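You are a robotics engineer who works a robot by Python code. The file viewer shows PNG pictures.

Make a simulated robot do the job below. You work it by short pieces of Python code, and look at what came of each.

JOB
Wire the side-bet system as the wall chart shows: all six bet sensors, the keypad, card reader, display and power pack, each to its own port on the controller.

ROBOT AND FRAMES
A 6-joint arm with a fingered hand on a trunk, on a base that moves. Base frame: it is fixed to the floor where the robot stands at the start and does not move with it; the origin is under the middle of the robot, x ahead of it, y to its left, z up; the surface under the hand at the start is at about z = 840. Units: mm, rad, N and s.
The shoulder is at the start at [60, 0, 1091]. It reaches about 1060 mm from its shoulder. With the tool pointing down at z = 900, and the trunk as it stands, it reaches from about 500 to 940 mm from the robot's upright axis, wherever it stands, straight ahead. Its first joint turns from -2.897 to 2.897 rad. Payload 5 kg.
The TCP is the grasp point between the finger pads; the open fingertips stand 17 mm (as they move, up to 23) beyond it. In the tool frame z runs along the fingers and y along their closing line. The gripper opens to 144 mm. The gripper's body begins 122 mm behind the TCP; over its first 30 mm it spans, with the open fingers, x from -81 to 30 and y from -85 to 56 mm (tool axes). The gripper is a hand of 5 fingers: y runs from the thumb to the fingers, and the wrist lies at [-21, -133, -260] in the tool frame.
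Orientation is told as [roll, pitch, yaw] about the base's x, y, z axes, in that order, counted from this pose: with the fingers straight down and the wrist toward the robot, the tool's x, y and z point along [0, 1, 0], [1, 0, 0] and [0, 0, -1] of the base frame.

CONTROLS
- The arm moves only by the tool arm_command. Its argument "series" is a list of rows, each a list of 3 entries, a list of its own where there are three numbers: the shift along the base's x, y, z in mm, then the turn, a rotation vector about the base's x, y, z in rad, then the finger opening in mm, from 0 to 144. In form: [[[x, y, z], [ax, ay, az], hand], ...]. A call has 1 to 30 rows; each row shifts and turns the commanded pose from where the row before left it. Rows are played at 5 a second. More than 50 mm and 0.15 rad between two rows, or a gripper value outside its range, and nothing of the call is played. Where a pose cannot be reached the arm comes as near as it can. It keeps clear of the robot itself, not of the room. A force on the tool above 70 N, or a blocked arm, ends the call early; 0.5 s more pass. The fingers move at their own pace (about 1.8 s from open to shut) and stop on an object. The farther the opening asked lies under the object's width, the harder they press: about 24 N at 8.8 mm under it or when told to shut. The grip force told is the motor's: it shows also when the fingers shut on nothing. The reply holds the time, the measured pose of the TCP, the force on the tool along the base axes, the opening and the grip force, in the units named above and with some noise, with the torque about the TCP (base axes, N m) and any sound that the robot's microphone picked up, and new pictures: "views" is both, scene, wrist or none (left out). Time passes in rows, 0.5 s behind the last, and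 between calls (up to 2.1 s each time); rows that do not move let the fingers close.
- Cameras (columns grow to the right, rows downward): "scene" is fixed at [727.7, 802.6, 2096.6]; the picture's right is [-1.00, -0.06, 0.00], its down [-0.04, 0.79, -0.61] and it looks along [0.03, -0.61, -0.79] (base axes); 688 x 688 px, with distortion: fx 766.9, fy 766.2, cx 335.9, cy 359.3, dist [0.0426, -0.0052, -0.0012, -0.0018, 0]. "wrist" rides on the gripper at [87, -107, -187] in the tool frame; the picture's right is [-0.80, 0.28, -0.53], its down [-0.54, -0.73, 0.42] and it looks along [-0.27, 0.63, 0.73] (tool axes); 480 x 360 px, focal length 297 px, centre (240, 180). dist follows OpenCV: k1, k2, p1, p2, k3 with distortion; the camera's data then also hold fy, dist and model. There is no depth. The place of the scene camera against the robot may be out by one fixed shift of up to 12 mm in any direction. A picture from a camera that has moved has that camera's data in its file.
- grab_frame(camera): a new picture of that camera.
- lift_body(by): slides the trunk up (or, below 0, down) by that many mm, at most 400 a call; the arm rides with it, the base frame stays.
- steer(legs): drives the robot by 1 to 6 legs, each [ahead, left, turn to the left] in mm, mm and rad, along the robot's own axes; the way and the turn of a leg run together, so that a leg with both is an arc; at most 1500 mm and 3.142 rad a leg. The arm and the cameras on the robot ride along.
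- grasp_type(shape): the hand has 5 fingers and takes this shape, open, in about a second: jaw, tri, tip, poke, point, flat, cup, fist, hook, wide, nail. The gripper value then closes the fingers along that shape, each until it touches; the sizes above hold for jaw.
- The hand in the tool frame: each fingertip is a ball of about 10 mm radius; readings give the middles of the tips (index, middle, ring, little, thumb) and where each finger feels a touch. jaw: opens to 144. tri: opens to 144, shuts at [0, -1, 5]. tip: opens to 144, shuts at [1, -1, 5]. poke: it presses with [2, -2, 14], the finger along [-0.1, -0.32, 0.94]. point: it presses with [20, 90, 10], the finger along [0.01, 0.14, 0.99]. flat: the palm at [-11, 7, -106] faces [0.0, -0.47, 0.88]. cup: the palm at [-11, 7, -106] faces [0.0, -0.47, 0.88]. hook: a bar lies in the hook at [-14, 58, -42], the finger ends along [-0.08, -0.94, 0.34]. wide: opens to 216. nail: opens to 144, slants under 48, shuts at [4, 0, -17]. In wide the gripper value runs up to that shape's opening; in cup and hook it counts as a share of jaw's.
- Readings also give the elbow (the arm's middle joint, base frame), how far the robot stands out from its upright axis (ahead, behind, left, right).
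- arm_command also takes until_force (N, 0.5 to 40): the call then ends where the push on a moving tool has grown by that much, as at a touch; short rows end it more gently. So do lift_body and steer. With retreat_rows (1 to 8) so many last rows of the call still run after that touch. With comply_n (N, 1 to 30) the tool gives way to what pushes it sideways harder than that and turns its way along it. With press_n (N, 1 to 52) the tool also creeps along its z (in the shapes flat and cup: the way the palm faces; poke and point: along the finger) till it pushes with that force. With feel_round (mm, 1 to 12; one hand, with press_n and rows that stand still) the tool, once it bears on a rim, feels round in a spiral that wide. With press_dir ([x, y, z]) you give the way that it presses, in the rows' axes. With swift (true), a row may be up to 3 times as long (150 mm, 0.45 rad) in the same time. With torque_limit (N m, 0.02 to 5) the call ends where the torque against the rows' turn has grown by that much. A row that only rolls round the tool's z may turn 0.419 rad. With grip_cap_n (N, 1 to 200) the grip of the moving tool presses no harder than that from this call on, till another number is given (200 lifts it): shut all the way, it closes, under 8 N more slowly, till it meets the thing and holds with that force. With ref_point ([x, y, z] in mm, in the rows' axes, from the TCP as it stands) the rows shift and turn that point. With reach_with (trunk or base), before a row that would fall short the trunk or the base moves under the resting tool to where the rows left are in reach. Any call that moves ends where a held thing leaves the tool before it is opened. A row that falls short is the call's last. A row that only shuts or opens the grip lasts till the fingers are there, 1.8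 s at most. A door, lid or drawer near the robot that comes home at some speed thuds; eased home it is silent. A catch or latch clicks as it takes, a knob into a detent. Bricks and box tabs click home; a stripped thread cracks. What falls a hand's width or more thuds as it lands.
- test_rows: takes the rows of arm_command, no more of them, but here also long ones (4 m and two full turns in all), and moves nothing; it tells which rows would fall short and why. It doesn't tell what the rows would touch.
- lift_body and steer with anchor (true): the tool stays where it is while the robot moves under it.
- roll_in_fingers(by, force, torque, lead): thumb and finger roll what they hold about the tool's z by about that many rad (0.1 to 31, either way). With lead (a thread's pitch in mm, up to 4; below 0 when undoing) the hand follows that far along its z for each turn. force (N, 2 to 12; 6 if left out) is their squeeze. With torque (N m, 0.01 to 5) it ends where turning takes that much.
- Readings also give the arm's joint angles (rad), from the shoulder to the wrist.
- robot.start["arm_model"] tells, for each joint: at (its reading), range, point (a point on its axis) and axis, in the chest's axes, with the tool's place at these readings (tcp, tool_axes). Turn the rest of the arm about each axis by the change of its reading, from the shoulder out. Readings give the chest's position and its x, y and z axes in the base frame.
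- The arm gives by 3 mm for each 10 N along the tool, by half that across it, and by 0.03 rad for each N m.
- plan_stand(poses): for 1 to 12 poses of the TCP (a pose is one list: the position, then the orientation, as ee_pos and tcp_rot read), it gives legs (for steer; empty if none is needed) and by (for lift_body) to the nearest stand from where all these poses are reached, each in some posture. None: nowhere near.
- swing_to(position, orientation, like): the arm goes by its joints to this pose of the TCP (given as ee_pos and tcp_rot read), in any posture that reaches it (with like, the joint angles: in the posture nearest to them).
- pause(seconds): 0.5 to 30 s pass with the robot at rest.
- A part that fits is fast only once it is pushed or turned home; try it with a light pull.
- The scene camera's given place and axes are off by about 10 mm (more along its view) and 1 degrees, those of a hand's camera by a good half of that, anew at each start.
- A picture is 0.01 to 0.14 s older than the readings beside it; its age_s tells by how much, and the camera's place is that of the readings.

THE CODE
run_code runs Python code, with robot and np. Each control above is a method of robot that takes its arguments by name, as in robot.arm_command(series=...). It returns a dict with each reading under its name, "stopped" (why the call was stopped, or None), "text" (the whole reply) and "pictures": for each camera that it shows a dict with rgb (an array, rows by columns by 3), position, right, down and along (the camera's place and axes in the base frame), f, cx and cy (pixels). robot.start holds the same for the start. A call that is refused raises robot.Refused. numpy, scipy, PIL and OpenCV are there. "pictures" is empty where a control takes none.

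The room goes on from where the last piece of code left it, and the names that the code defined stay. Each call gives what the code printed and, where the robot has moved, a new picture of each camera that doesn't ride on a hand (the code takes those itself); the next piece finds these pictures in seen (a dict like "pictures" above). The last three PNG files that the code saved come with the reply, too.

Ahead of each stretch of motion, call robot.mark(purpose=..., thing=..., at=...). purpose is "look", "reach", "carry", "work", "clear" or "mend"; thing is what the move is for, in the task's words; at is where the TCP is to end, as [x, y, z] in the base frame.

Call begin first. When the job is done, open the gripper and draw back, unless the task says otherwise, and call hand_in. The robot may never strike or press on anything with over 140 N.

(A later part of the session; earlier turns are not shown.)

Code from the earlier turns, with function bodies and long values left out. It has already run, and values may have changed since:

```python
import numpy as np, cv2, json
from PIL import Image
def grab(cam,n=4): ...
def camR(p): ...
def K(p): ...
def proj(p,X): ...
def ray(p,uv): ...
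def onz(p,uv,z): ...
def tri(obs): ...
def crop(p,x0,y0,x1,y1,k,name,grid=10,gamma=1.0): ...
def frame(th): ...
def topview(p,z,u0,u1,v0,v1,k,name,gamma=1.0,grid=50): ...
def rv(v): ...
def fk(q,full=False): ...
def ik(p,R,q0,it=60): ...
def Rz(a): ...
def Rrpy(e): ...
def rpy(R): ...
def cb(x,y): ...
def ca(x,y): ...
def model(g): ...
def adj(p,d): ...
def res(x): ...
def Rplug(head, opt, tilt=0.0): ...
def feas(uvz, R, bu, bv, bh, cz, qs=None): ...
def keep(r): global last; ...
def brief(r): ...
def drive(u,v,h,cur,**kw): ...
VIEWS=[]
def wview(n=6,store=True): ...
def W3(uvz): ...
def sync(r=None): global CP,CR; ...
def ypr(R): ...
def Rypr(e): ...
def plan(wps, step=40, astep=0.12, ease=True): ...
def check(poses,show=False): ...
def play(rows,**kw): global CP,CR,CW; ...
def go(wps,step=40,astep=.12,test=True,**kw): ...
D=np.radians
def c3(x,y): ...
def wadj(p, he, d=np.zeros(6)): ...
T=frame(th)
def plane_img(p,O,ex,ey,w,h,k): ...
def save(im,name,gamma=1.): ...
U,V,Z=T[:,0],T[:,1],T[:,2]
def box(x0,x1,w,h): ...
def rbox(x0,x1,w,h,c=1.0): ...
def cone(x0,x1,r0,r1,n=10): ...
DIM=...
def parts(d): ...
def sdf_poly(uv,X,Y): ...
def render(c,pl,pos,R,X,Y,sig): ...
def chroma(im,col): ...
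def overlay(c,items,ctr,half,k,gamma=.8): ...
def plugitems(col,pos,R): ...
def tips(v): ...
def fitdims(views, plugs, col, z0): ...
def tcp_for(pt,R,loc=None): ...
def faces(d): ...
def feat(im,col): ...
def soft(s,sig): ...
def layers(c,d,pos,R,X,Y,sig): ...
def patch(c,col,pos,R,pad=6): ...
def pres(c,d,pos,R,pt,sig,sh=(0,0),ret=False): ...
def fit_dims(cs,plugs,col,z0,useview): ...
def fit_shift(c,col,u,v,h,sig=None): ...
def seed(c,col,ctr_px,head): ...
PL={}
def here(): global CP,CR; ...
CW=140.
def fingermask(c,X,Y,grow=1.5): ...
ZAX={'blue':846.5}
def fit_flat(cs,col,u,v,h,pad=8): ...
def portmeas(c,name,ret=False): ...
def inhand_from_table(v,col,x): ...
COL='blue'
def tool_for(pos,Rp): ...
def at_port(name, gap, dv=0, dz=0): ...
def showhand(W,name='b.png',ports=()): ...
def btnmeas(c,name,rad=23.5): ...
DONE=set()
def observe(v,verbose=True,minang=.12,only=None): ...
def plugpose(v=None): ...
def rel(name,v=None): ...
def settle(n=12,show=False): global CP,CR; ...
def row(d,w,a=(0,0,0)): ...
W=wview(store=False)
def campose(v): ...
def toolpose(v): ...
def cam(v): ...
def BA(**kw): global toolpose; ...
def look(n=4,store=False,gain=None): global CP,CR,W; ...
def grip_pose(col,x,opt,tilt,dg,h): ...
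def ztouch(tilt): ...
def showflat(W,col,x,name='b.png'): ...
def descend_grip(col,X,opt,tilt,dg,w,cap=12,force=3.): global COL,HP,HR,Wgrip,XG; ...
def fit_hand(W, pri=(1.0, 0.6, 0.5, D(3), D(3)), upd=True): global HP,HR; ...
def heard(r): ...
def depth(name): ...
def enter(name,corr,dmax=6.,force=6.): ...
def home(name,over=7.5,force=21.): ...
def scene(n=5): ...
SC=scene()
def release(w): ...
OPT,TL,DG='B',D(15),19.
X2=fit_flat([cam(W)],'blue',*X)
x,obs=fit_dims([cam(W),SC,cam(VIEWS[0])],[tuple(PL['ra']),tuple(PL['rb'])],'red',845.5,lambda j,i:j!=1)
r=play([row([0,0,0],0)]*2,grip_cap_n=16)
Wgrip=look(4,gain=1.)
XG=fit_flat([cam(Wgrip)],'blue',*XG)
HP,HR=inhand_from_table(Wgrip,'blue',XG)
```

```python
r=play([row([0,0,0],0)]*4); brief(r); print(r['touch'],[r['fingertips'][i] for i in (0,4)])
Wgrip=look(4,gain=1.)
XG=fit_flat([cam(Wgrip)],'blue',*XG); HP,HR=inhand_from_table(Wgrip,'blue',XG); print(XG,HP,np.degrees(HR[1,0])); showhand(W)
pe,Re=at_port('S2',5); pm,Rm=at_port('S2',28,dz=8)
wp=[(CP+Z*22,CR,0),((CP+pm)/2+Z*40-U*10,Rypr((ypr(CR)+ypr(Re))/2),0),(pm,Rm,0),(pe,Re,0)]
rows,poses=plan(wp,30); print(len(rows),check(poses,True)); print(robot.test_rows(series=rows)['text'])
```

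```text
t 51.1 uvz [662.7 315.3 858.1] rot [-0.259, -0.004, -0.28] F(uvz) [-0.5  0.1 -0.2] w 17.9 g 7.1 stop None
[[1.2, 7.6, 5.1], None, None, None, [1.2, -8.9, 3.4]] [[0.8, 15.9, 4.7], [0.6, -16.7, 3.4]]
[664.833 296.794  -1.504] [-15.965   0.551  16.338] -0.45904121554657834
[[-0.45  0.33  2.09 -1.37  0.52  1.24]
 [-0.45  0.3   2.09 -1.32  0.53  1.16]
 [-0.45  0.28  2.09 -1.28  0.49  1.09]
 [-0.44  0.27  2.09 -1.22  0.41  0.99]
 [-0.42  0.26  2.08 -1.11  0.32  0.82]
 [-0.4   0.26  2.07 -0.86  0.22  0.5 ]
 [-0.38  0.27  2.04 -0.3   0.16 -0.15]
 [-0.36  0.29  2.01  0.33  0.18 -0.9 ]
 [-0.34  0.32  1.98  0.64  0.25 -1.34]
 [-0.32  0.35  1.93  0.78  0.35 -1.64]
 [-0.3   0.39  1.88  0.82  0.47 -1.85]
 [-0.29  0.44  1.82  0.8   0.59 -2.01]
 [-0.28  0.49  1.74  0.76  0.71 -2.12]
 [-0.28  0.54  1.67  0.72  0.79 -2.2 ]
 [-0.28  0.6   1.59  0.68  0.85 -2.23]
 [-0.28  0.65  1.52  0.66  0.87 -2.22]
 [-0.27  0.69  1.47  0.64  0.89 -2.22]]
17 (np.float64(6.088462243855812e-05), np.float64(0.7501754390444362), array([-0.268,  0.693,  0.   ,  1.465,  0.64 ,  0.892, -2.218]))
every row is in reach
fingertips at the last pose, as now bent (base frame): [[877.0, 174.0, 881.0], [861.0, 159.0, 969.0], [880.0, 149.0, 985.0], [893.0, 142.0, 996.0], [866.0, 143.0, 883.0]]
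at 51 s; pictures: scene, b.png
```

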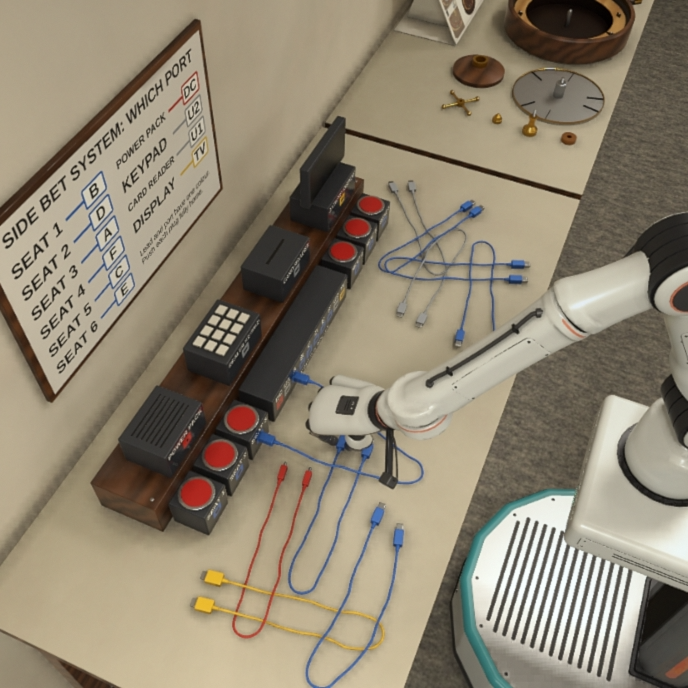

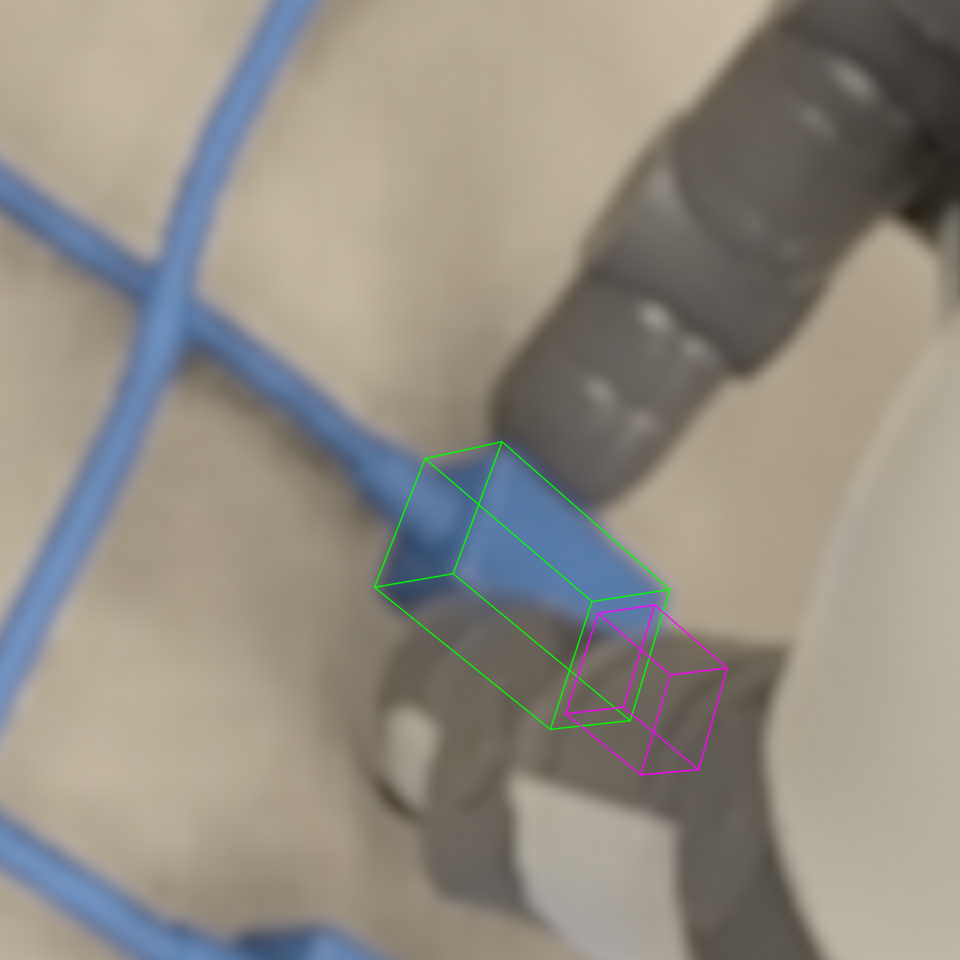

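```python
r=play([row([0,0,0],0)],grip_cap_n=36); brief(r); print(r['touch'],[r['fingertips'][i] for i in (0,4)])
Wgrip=look(4,gain=1.)
XG=fit_flat([cam(Wgrip)],'blue',*XG); HP,HR=inhand_from_table(Wgrip,'blue',XG); print(XG,HP,np.degrees(HR[1,0])); showhand(W);
```

```text
t 51.7 uvz [662.7 315.1 858.2] rot [-0.259, -0.004, -0.28] F(uvz) [-0.4  0.1  1.4] w 17.4 g 10.8 stop None
[[2.1, 9.1, 5.8], None, None, None, [1.0, -7.0, 3.5]] [[1.3, 15.9, 5.6], [1.2, -16.0, 3.1]]
[665.267 296.727  -1.491] [-15.873   0.998  16.377] 0.28702617146612547
at 52 s; pictures: scene, b.png
```

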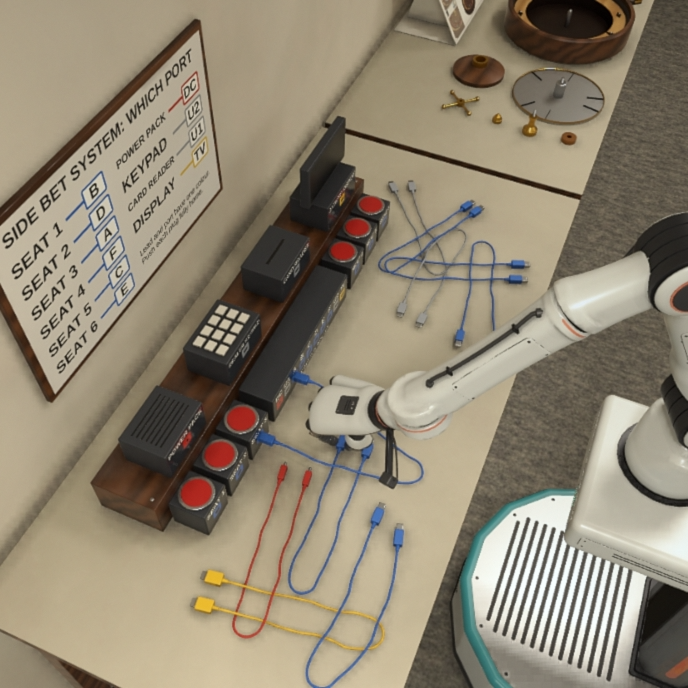

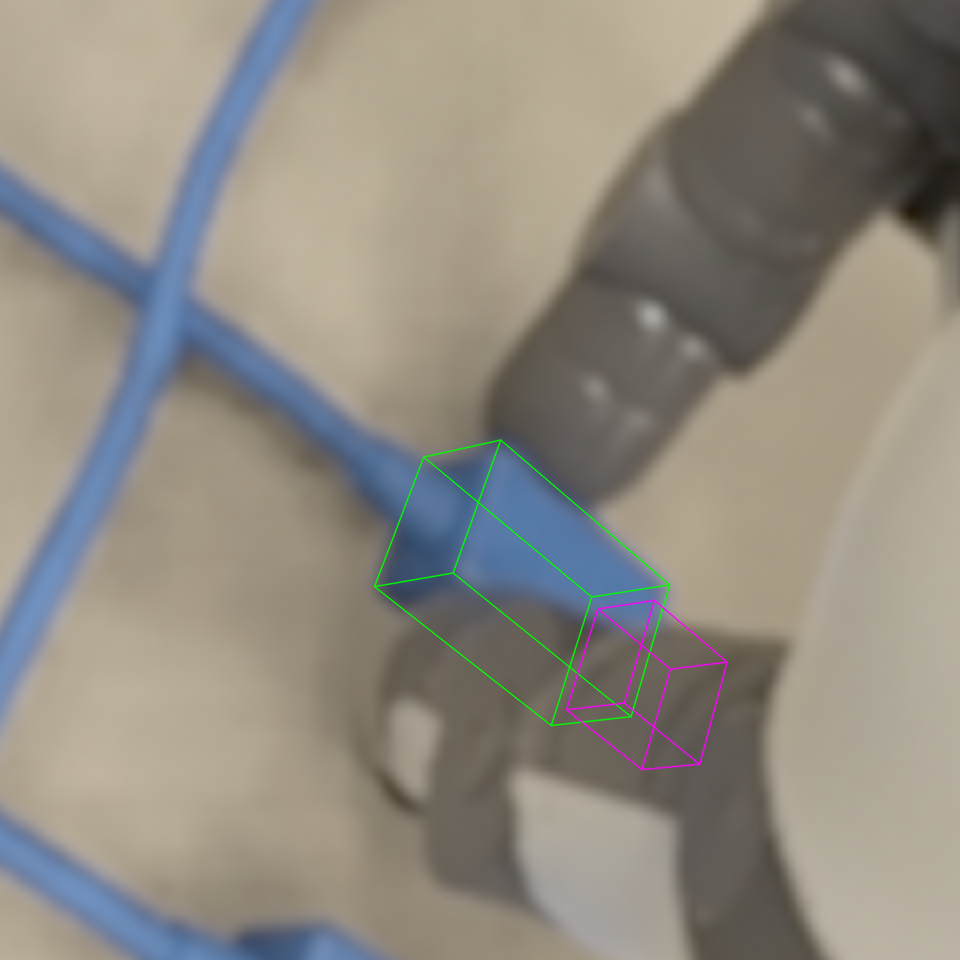

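```python
def refine(rows,poses,maxj=.3):
    # split rows in which a wrist joint would have to spin fast
    q=np.array(last['joint angles']); C=np.array(last['chest axes']).T; c=np.array(last['chest position']); out=[];op=[]; p0,R0_=CP,CR; w0=CW
    for rw,(p,R) in zip(rows,poses):
        q2,e,sv=ik(C.T@(p-c),C.T@R,q); n=int(min(4,np.ceil(np.abs(q2-q).max()/maxj))) or 1; q=q2
        for i in range(n):
            out.append([(np.array(rw[0])/n).tolist(),(np.array(rw[1])/n).tolist(),float(w0+(rw[2]-w0)*(i+1)/n)]); op.append((p0+np.array(rw[0])*(i+1)/n,rv(np.array(rw[1])*(i+1)/n)@R0_))
        p0,R0_,w0=p,R,rw[2]
    return out,op
def go(wps,step=40,astep=.12,test=True,**kw):
    rows,poses=refine(*plan(wps,step,astep))
    if test:
        w,j,q=check(poses)
        if w>3e-3 or j>.5: 
            print('CHECK',w,j); check(poses,True); print(robot.test_rows(series=rows[:30])['text']); raise RuntimeError('path')
    for i in range(0,len(rows),30):
        r=play(rows[i:i+30],**kw)
        if r['stopped']: break
    brief(r); 
    if heard(r): print(heard(r))
    return r
def midR(a,b,f=.5):
    ea,eb=ypr(a),ypr(b); eb[0]=ea[0]+((eb[0]-ea[0]+np.pi)%(2*np.pi)-np.pi); return Rypr(ea+(eb-ea)*f)
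robot.mark(purpose="carry",thing="blue lead's plug to seat 2",at=at_port('S2',-12)[0].round().tolist())
pe,Re=at_port('S2',5); pm,Rm=at_port('S2',28,dz=8)
r=go([(CP+Z*22,CR,0),((CP+pm)/2+Z*40-U*10,midR(CR,Re),0),(pm,Rm,0),(pe,Re,0)],30); print(r['touch'],r['joint angles'])
look(store=True); print('err',(toolpose(W)[0]-CP)@T); rel('S2',W); fit_hand(W,upd=False); showhand(W,ports=['S2']); crop(W,0,0,480,360,3,'a.png',20,.7);
```

```text
t 56.6 uvz [762.2 452.8 884.1] rot [-0.261, -0.003, 1.207] F(uvz) [ 1.2 -0.5 -0.6] w 15.8 g 12.6 stop None
[[1.0, 9.1, 5.3], None, None, None, [1.1, -7.8, 4.9]] [-0.269, 0.686, 0.0, 1.48, 0.653, 0.873, -2.21]
err [-0.724 -1.201 -0.703]
tip-port uvz [-5.7  -1.34 -0.66] roll,pitch,yaw [-0.01 -0.08 -0.25]
in-hand change xyz [-0.19  0.28 -1.19] pitch,yaw [-4.5 -3. ] tip [ 0.33 -1.34  1.28]
at 57 s; pictures: scene, b.png, a.png
```

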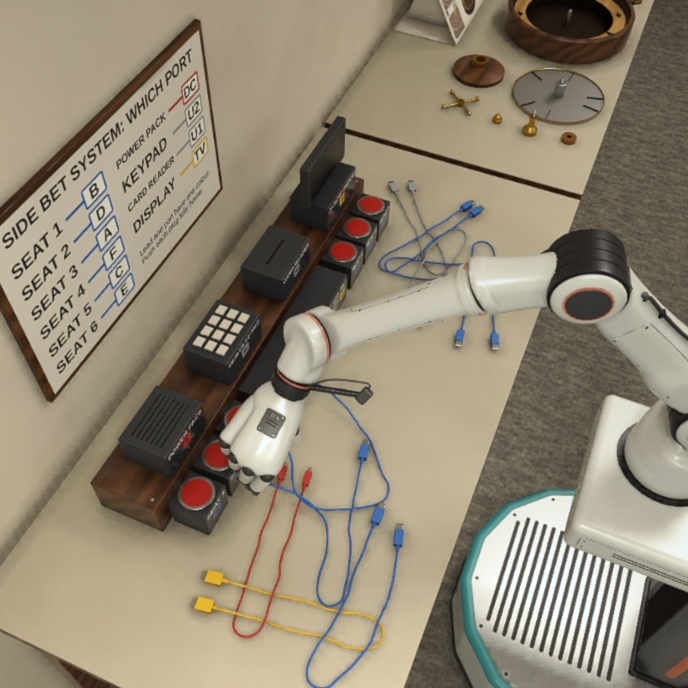

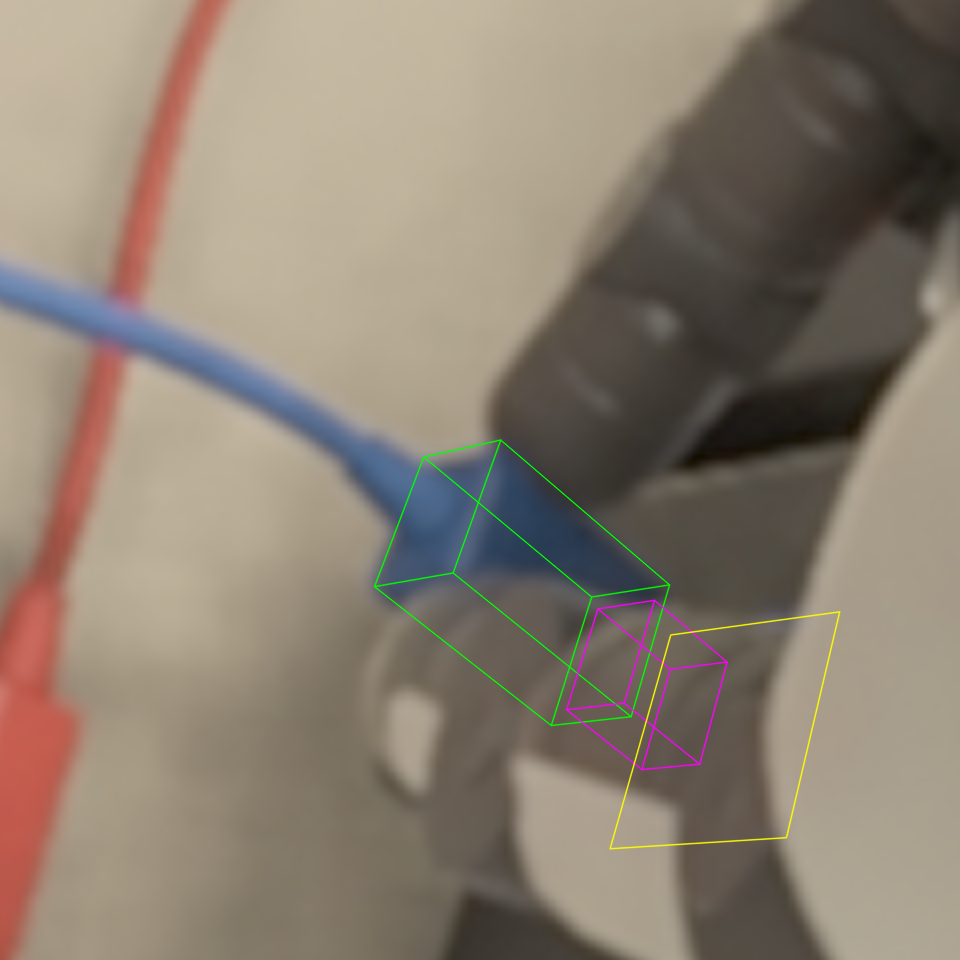

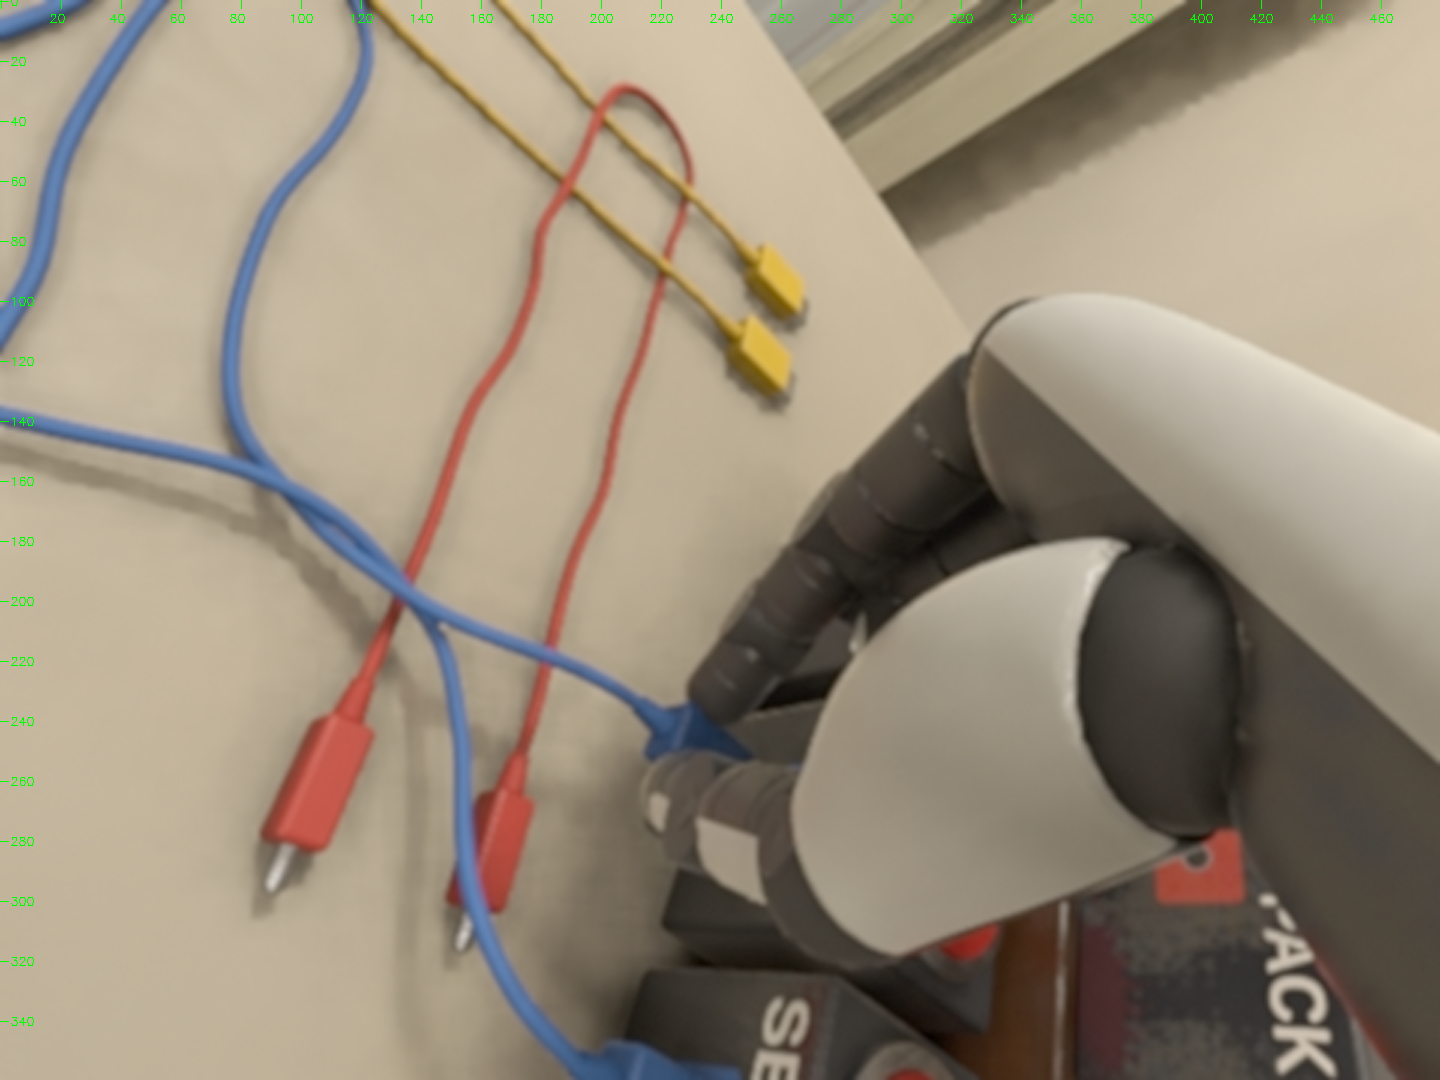

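```python
def chromaview(v,ctr=(228,245),half=32,k=12):
    c=cam(v); q=dict(c); ch=chroma(c['f32'],COL); lo,hi=np.percentile(ch[ctr[1]-half:ctr[1]+half,ctr[0]-half:ctr[0]+half],[5,99.5])
    q['f32']=np.repeat(((ch-lo)/(hi-lo)*255)[...,None],3,2).astype(np.float32); p,R=toolpose(v); it=plugitems(COL,p+R@HP,R@HR)
    return np.vstack([overlay(q,it,ctr,half,k,1.),overlay(c,[],ctr,half,k,.55)])
Image.fromarray(np.hstack([chromaview(Wgrip),chromaview(W)])).save('a.png')
```

```text
at 57 s; pictures: a.png
```

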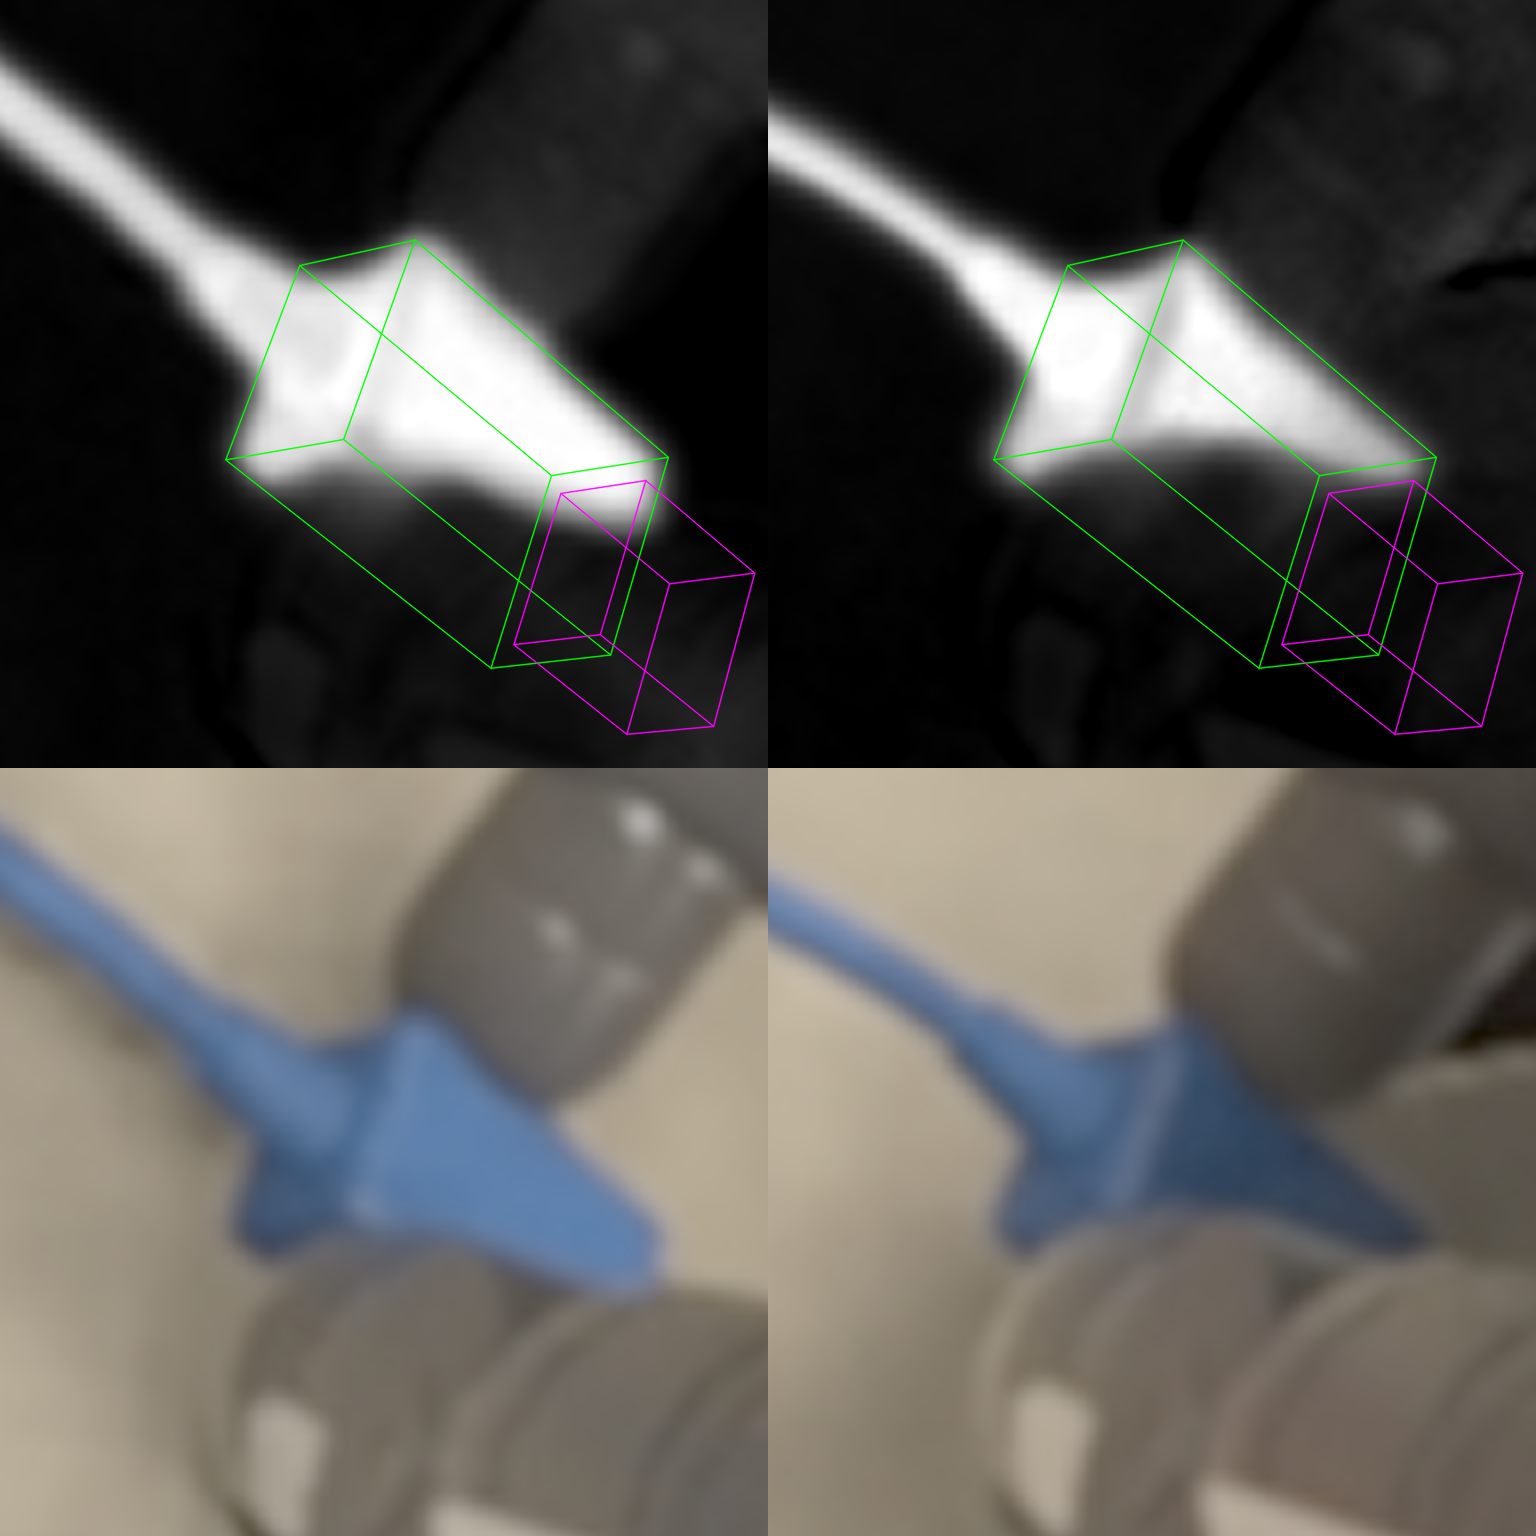

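```python
def enter(name,corr,dmax=6.,force=6.,cap=36):
    e=depth(name); n=dmax-e[0]; first=min(2.,max(-e[0]-2,0.5)); k=max(1,int(np.ceil((n-first)/3)))
    rows=[row([first,corr[0],corr[1]],0)]+[row([(n-first)/k,0,0],0)]*k
    r=play(rows,until_force=force,grip_cap_n=cap); brief(r); look(3,gain=1.); e=depth(name); print('depth',e.round(1),heard(r)); return r,e
robot.mark(purpose="work",thing="push blue plug into seat 2",at=at_port('S2',-12)[0].round().tolist())
r,e=enter('S2',(1.0,.7))
if not r['stopped'] and e[0]>3: r,e=home('S2')
showhand(W,ports=['S2']);
```

```text
t 58.6 uvz [771.4 454.2 885.8] rot [-0.259, -0.005, 1.207] F(uvz) [-4.5  0.9  1.4] w 16.1 g 23.5 stop None
depth [3.8 0.6 0.4] []
t 60.3 uvz [784.  453.5 887.7] rot [-0.253, -0.006, 1.209] F(uvz) [-14.4  -1.5   4.5] w 16.8 g 24.6 stop None
depth [15.3  0.4  1.1] ['heard: snap']
at 60 s; pictures: scene, b.png
```

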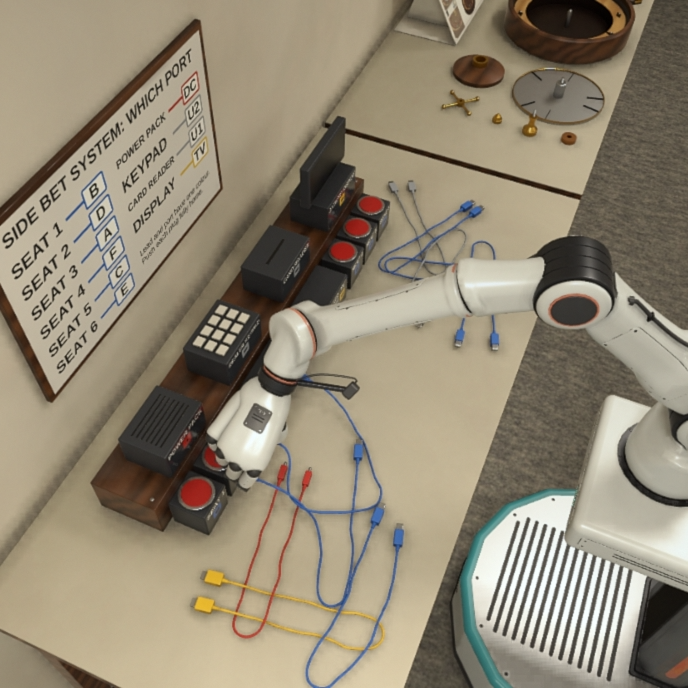

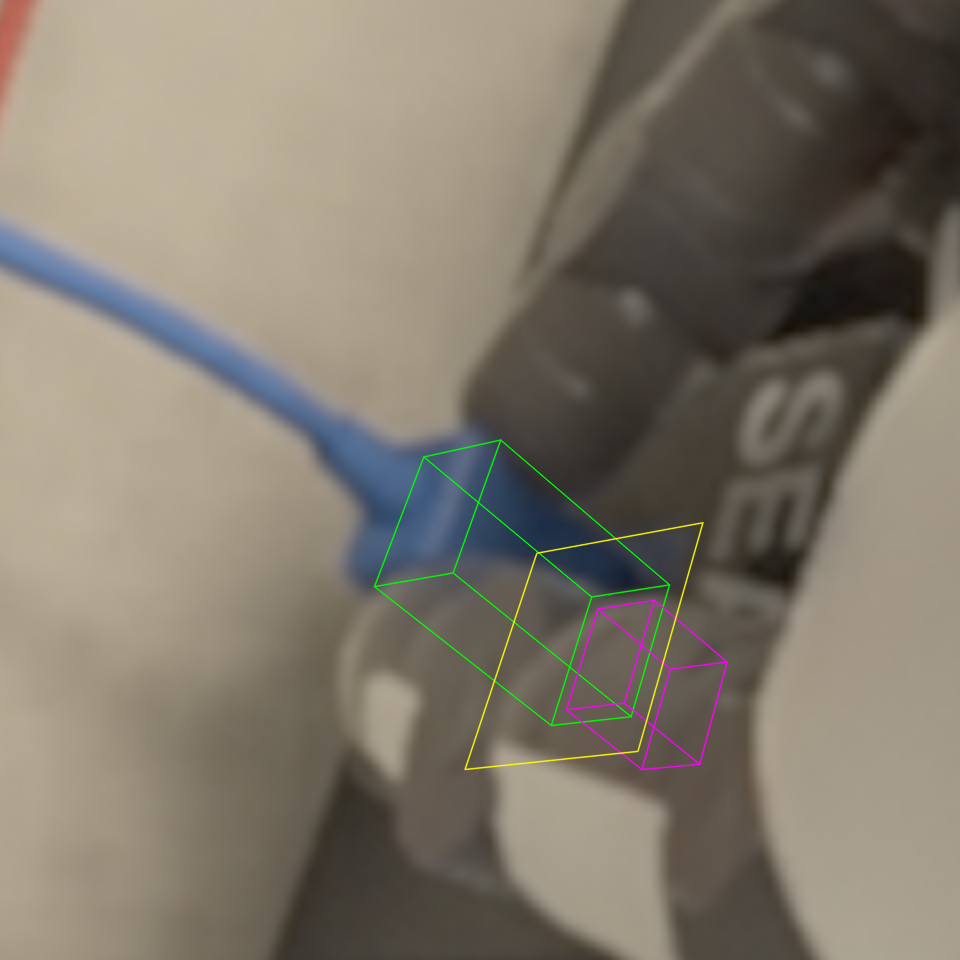

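```python
DONE.add('S2')
SC=scene()
topview(SC,846,420,900,100,750,2.4,'a.png')
crop(SC,250,370,430,640,6,'b.png',20); crop(W,0,0,480,360,3,'c.png',20,.7);
```

```text
at 60 s; pictures: a.png, b.png, c.png
```

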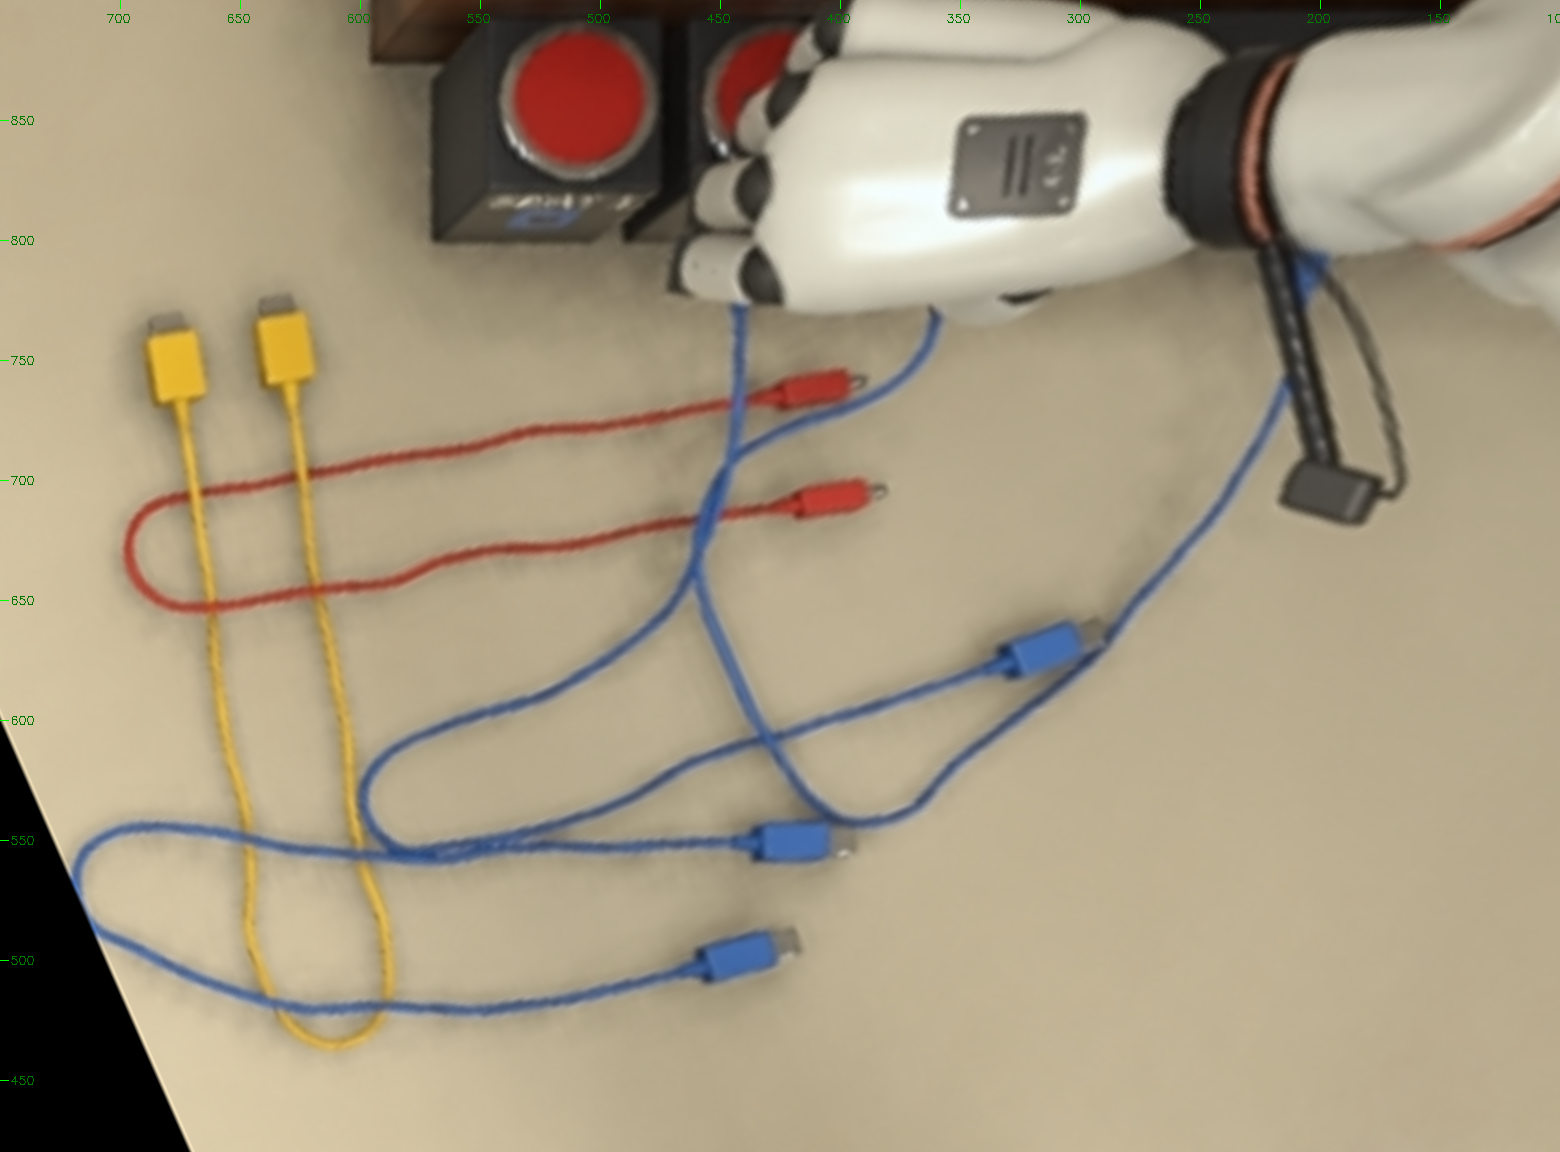

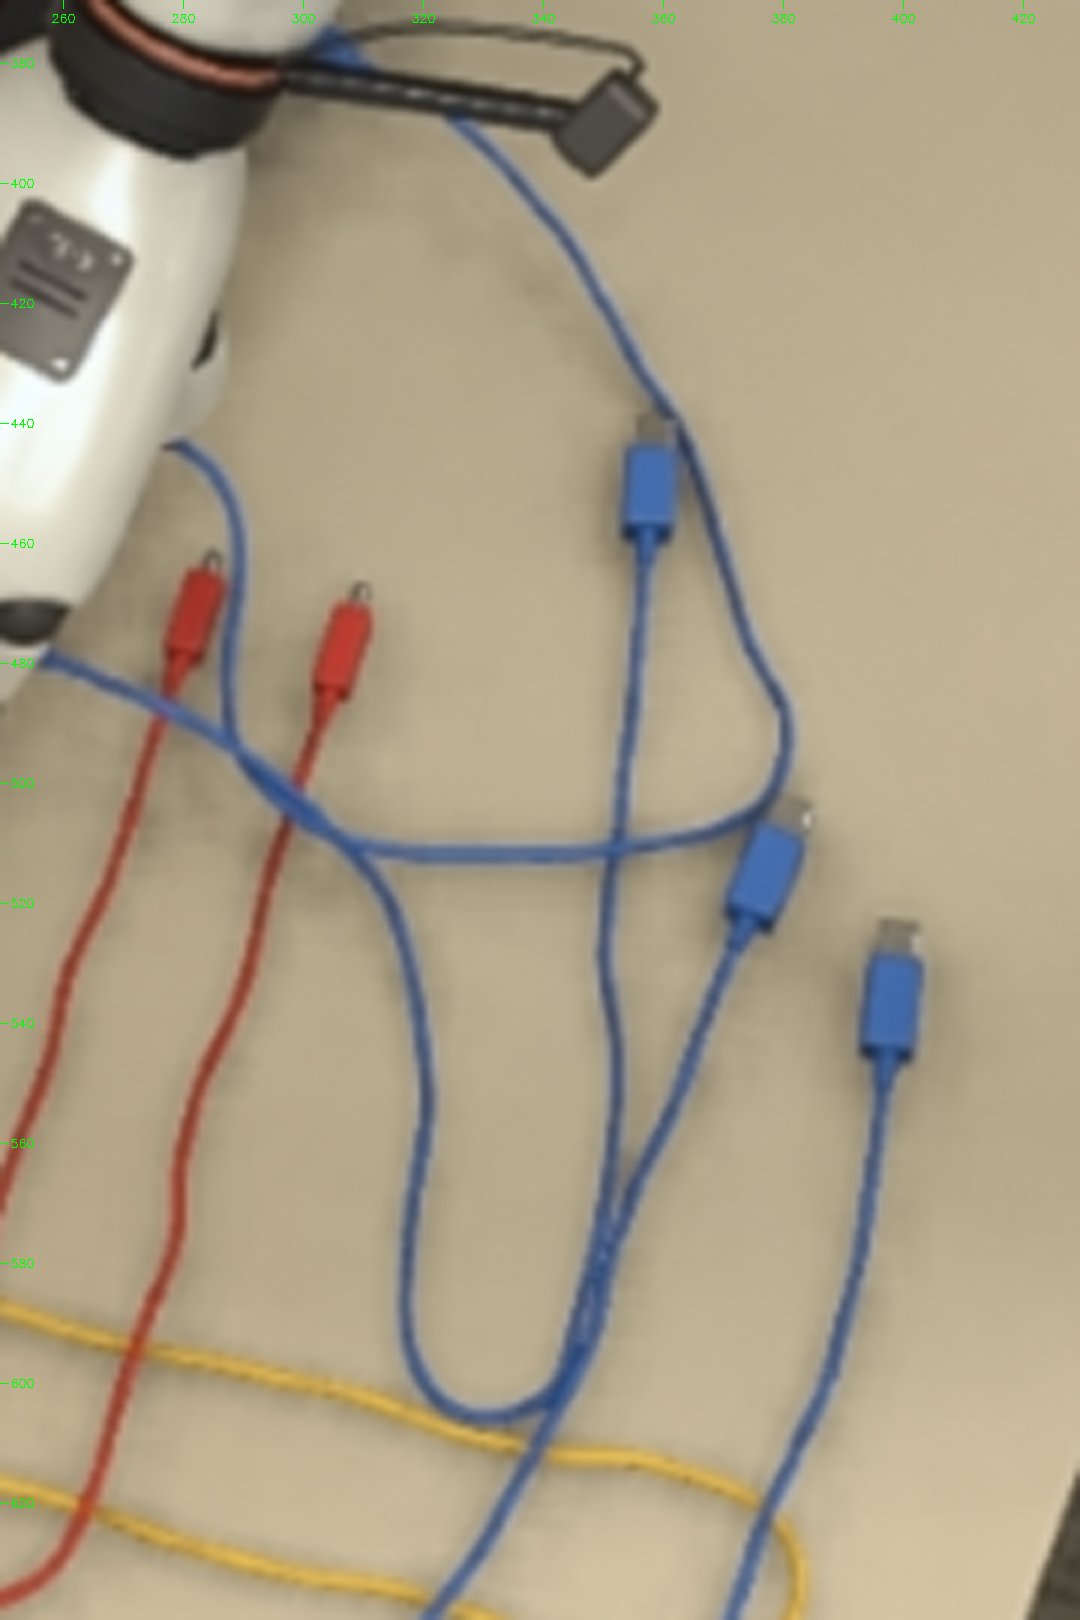

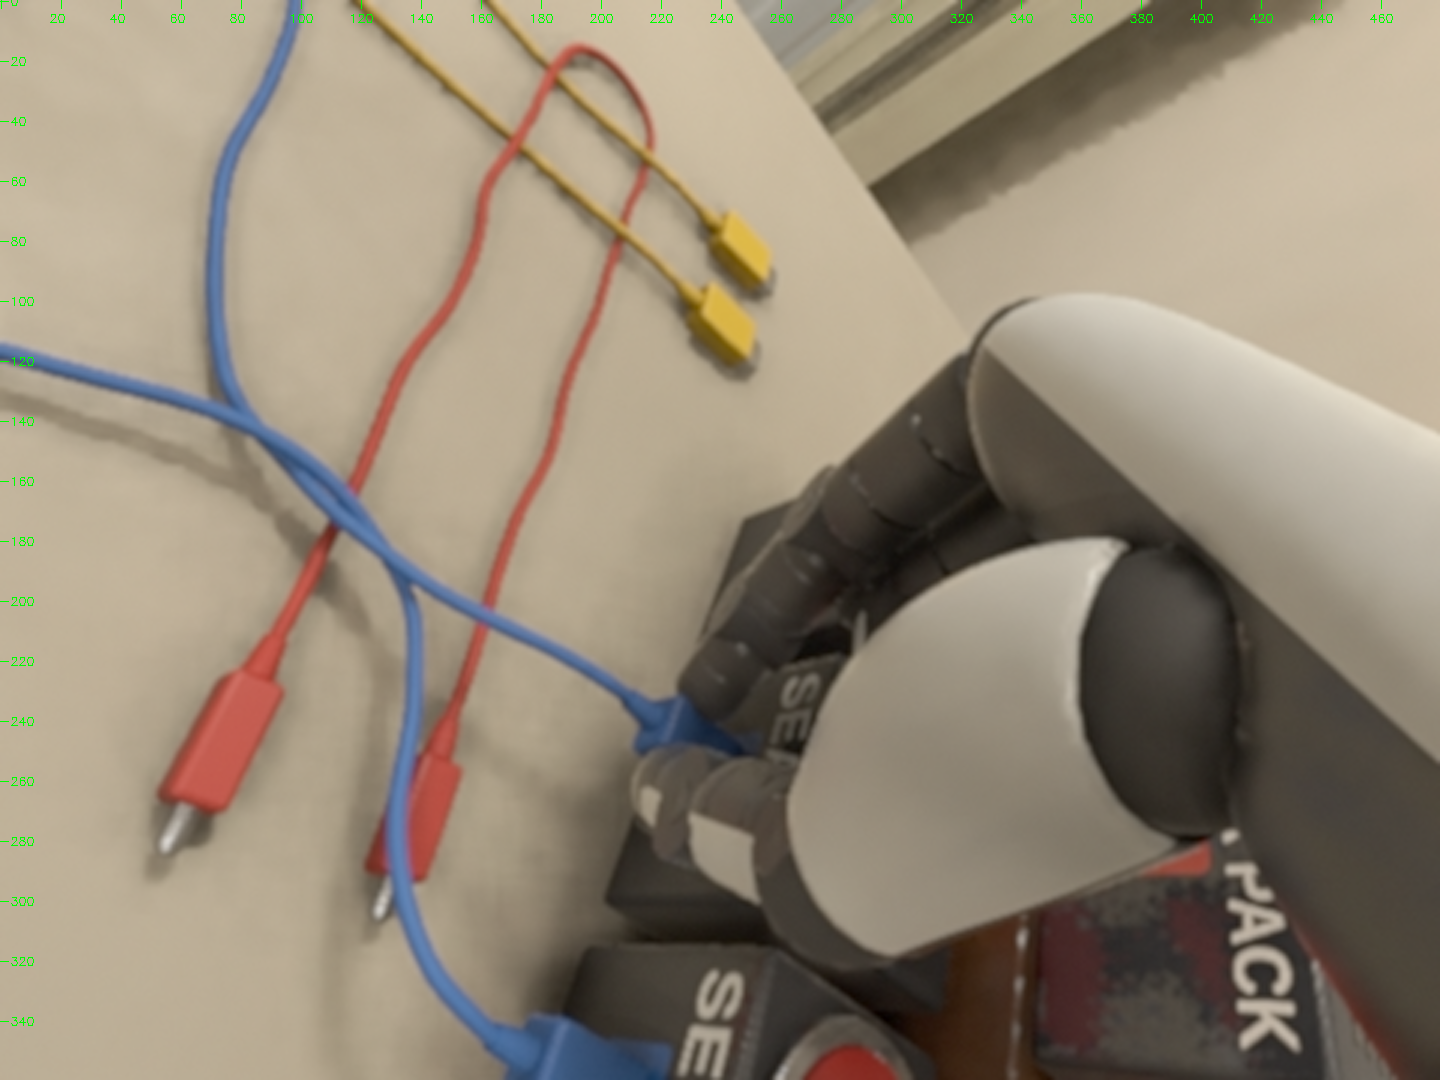

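```python
X=fit_flat([SC],'blue',635,302,D(-70)); print(X,np.degrees(X[2]))
robot.mark(purpose="clear",thing="blue plug in seat 2",at=(CP+Z*24-U*9).round().tolist())
release(22)
OPT,TL,DG='B',D(15),20.
def reach(col,X,thing,w=27,h=24,up=26,back=6,mid=40,via=None,step=40):
    robot.mark(purpose="reach",thing=thing,at=grip_pose(col,X,OPT,TL,DG,ztouch(TL))[0].round().tolist())
    pg,Rg=grip_pose(col,X,OPT,TL,DG,ztouch(TL)+h)
    p1=CP+Z*up-U*back; pm=(p1+pg)/2-U*10; pm[2]=max(p1[2],pg[2]+mid*.6)+mid*.3
    wp=[(p1,CR,min(CW+3,max(w,CW)))]+(via if via is not None else [(pm,midR(CR,Rg),w)])+[(pg,Rg,w)]
    r=go(wp,step); print(r['joint angles'])
    look(store=True); print('err',((toolpose(W)[0]-CP)@T).round(1))
    X2=fit_flat([cam(W)],col,*X); print('plug',np.round(X[:2],1),np.degrees(X[2]).round(1),'->',X2[:2].round(1),np.degrees(X2[2]).round(1)); showflat(W,col,X2); crop(W,0,0,480,360,3,'a.png',20,.7)
    return X2
X2=reach('blue',X,"blue lead's plug for port D",w=36)
```

```text
[632.643 303.899  -1.239] -70.9831485636537
t 61.3 uvz [785.4 453.2 886.5] rot [-0.262, -0.006, 1.206] F(uvz) [ 0.5  1.7 -0.7] w 23.4 g 0.0 stop None
t 65.3 uvz [626.1 324.3 884. ] rot [-0.262, -0.001, -0.017] F(uvz) [ 0.2 -0.2  0. ] w 34.2 g 0.0 stop None
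[-0.436, 0.201, 0.0, 2.241, -1.452, 0.316, 1.208]
err [-0.8 -0.3  1.1]
plug [632.6 303.9] -71.0 -> [632.7 304.1] -70.9
at 65 s; pictures: scene, b.png, a.png
```

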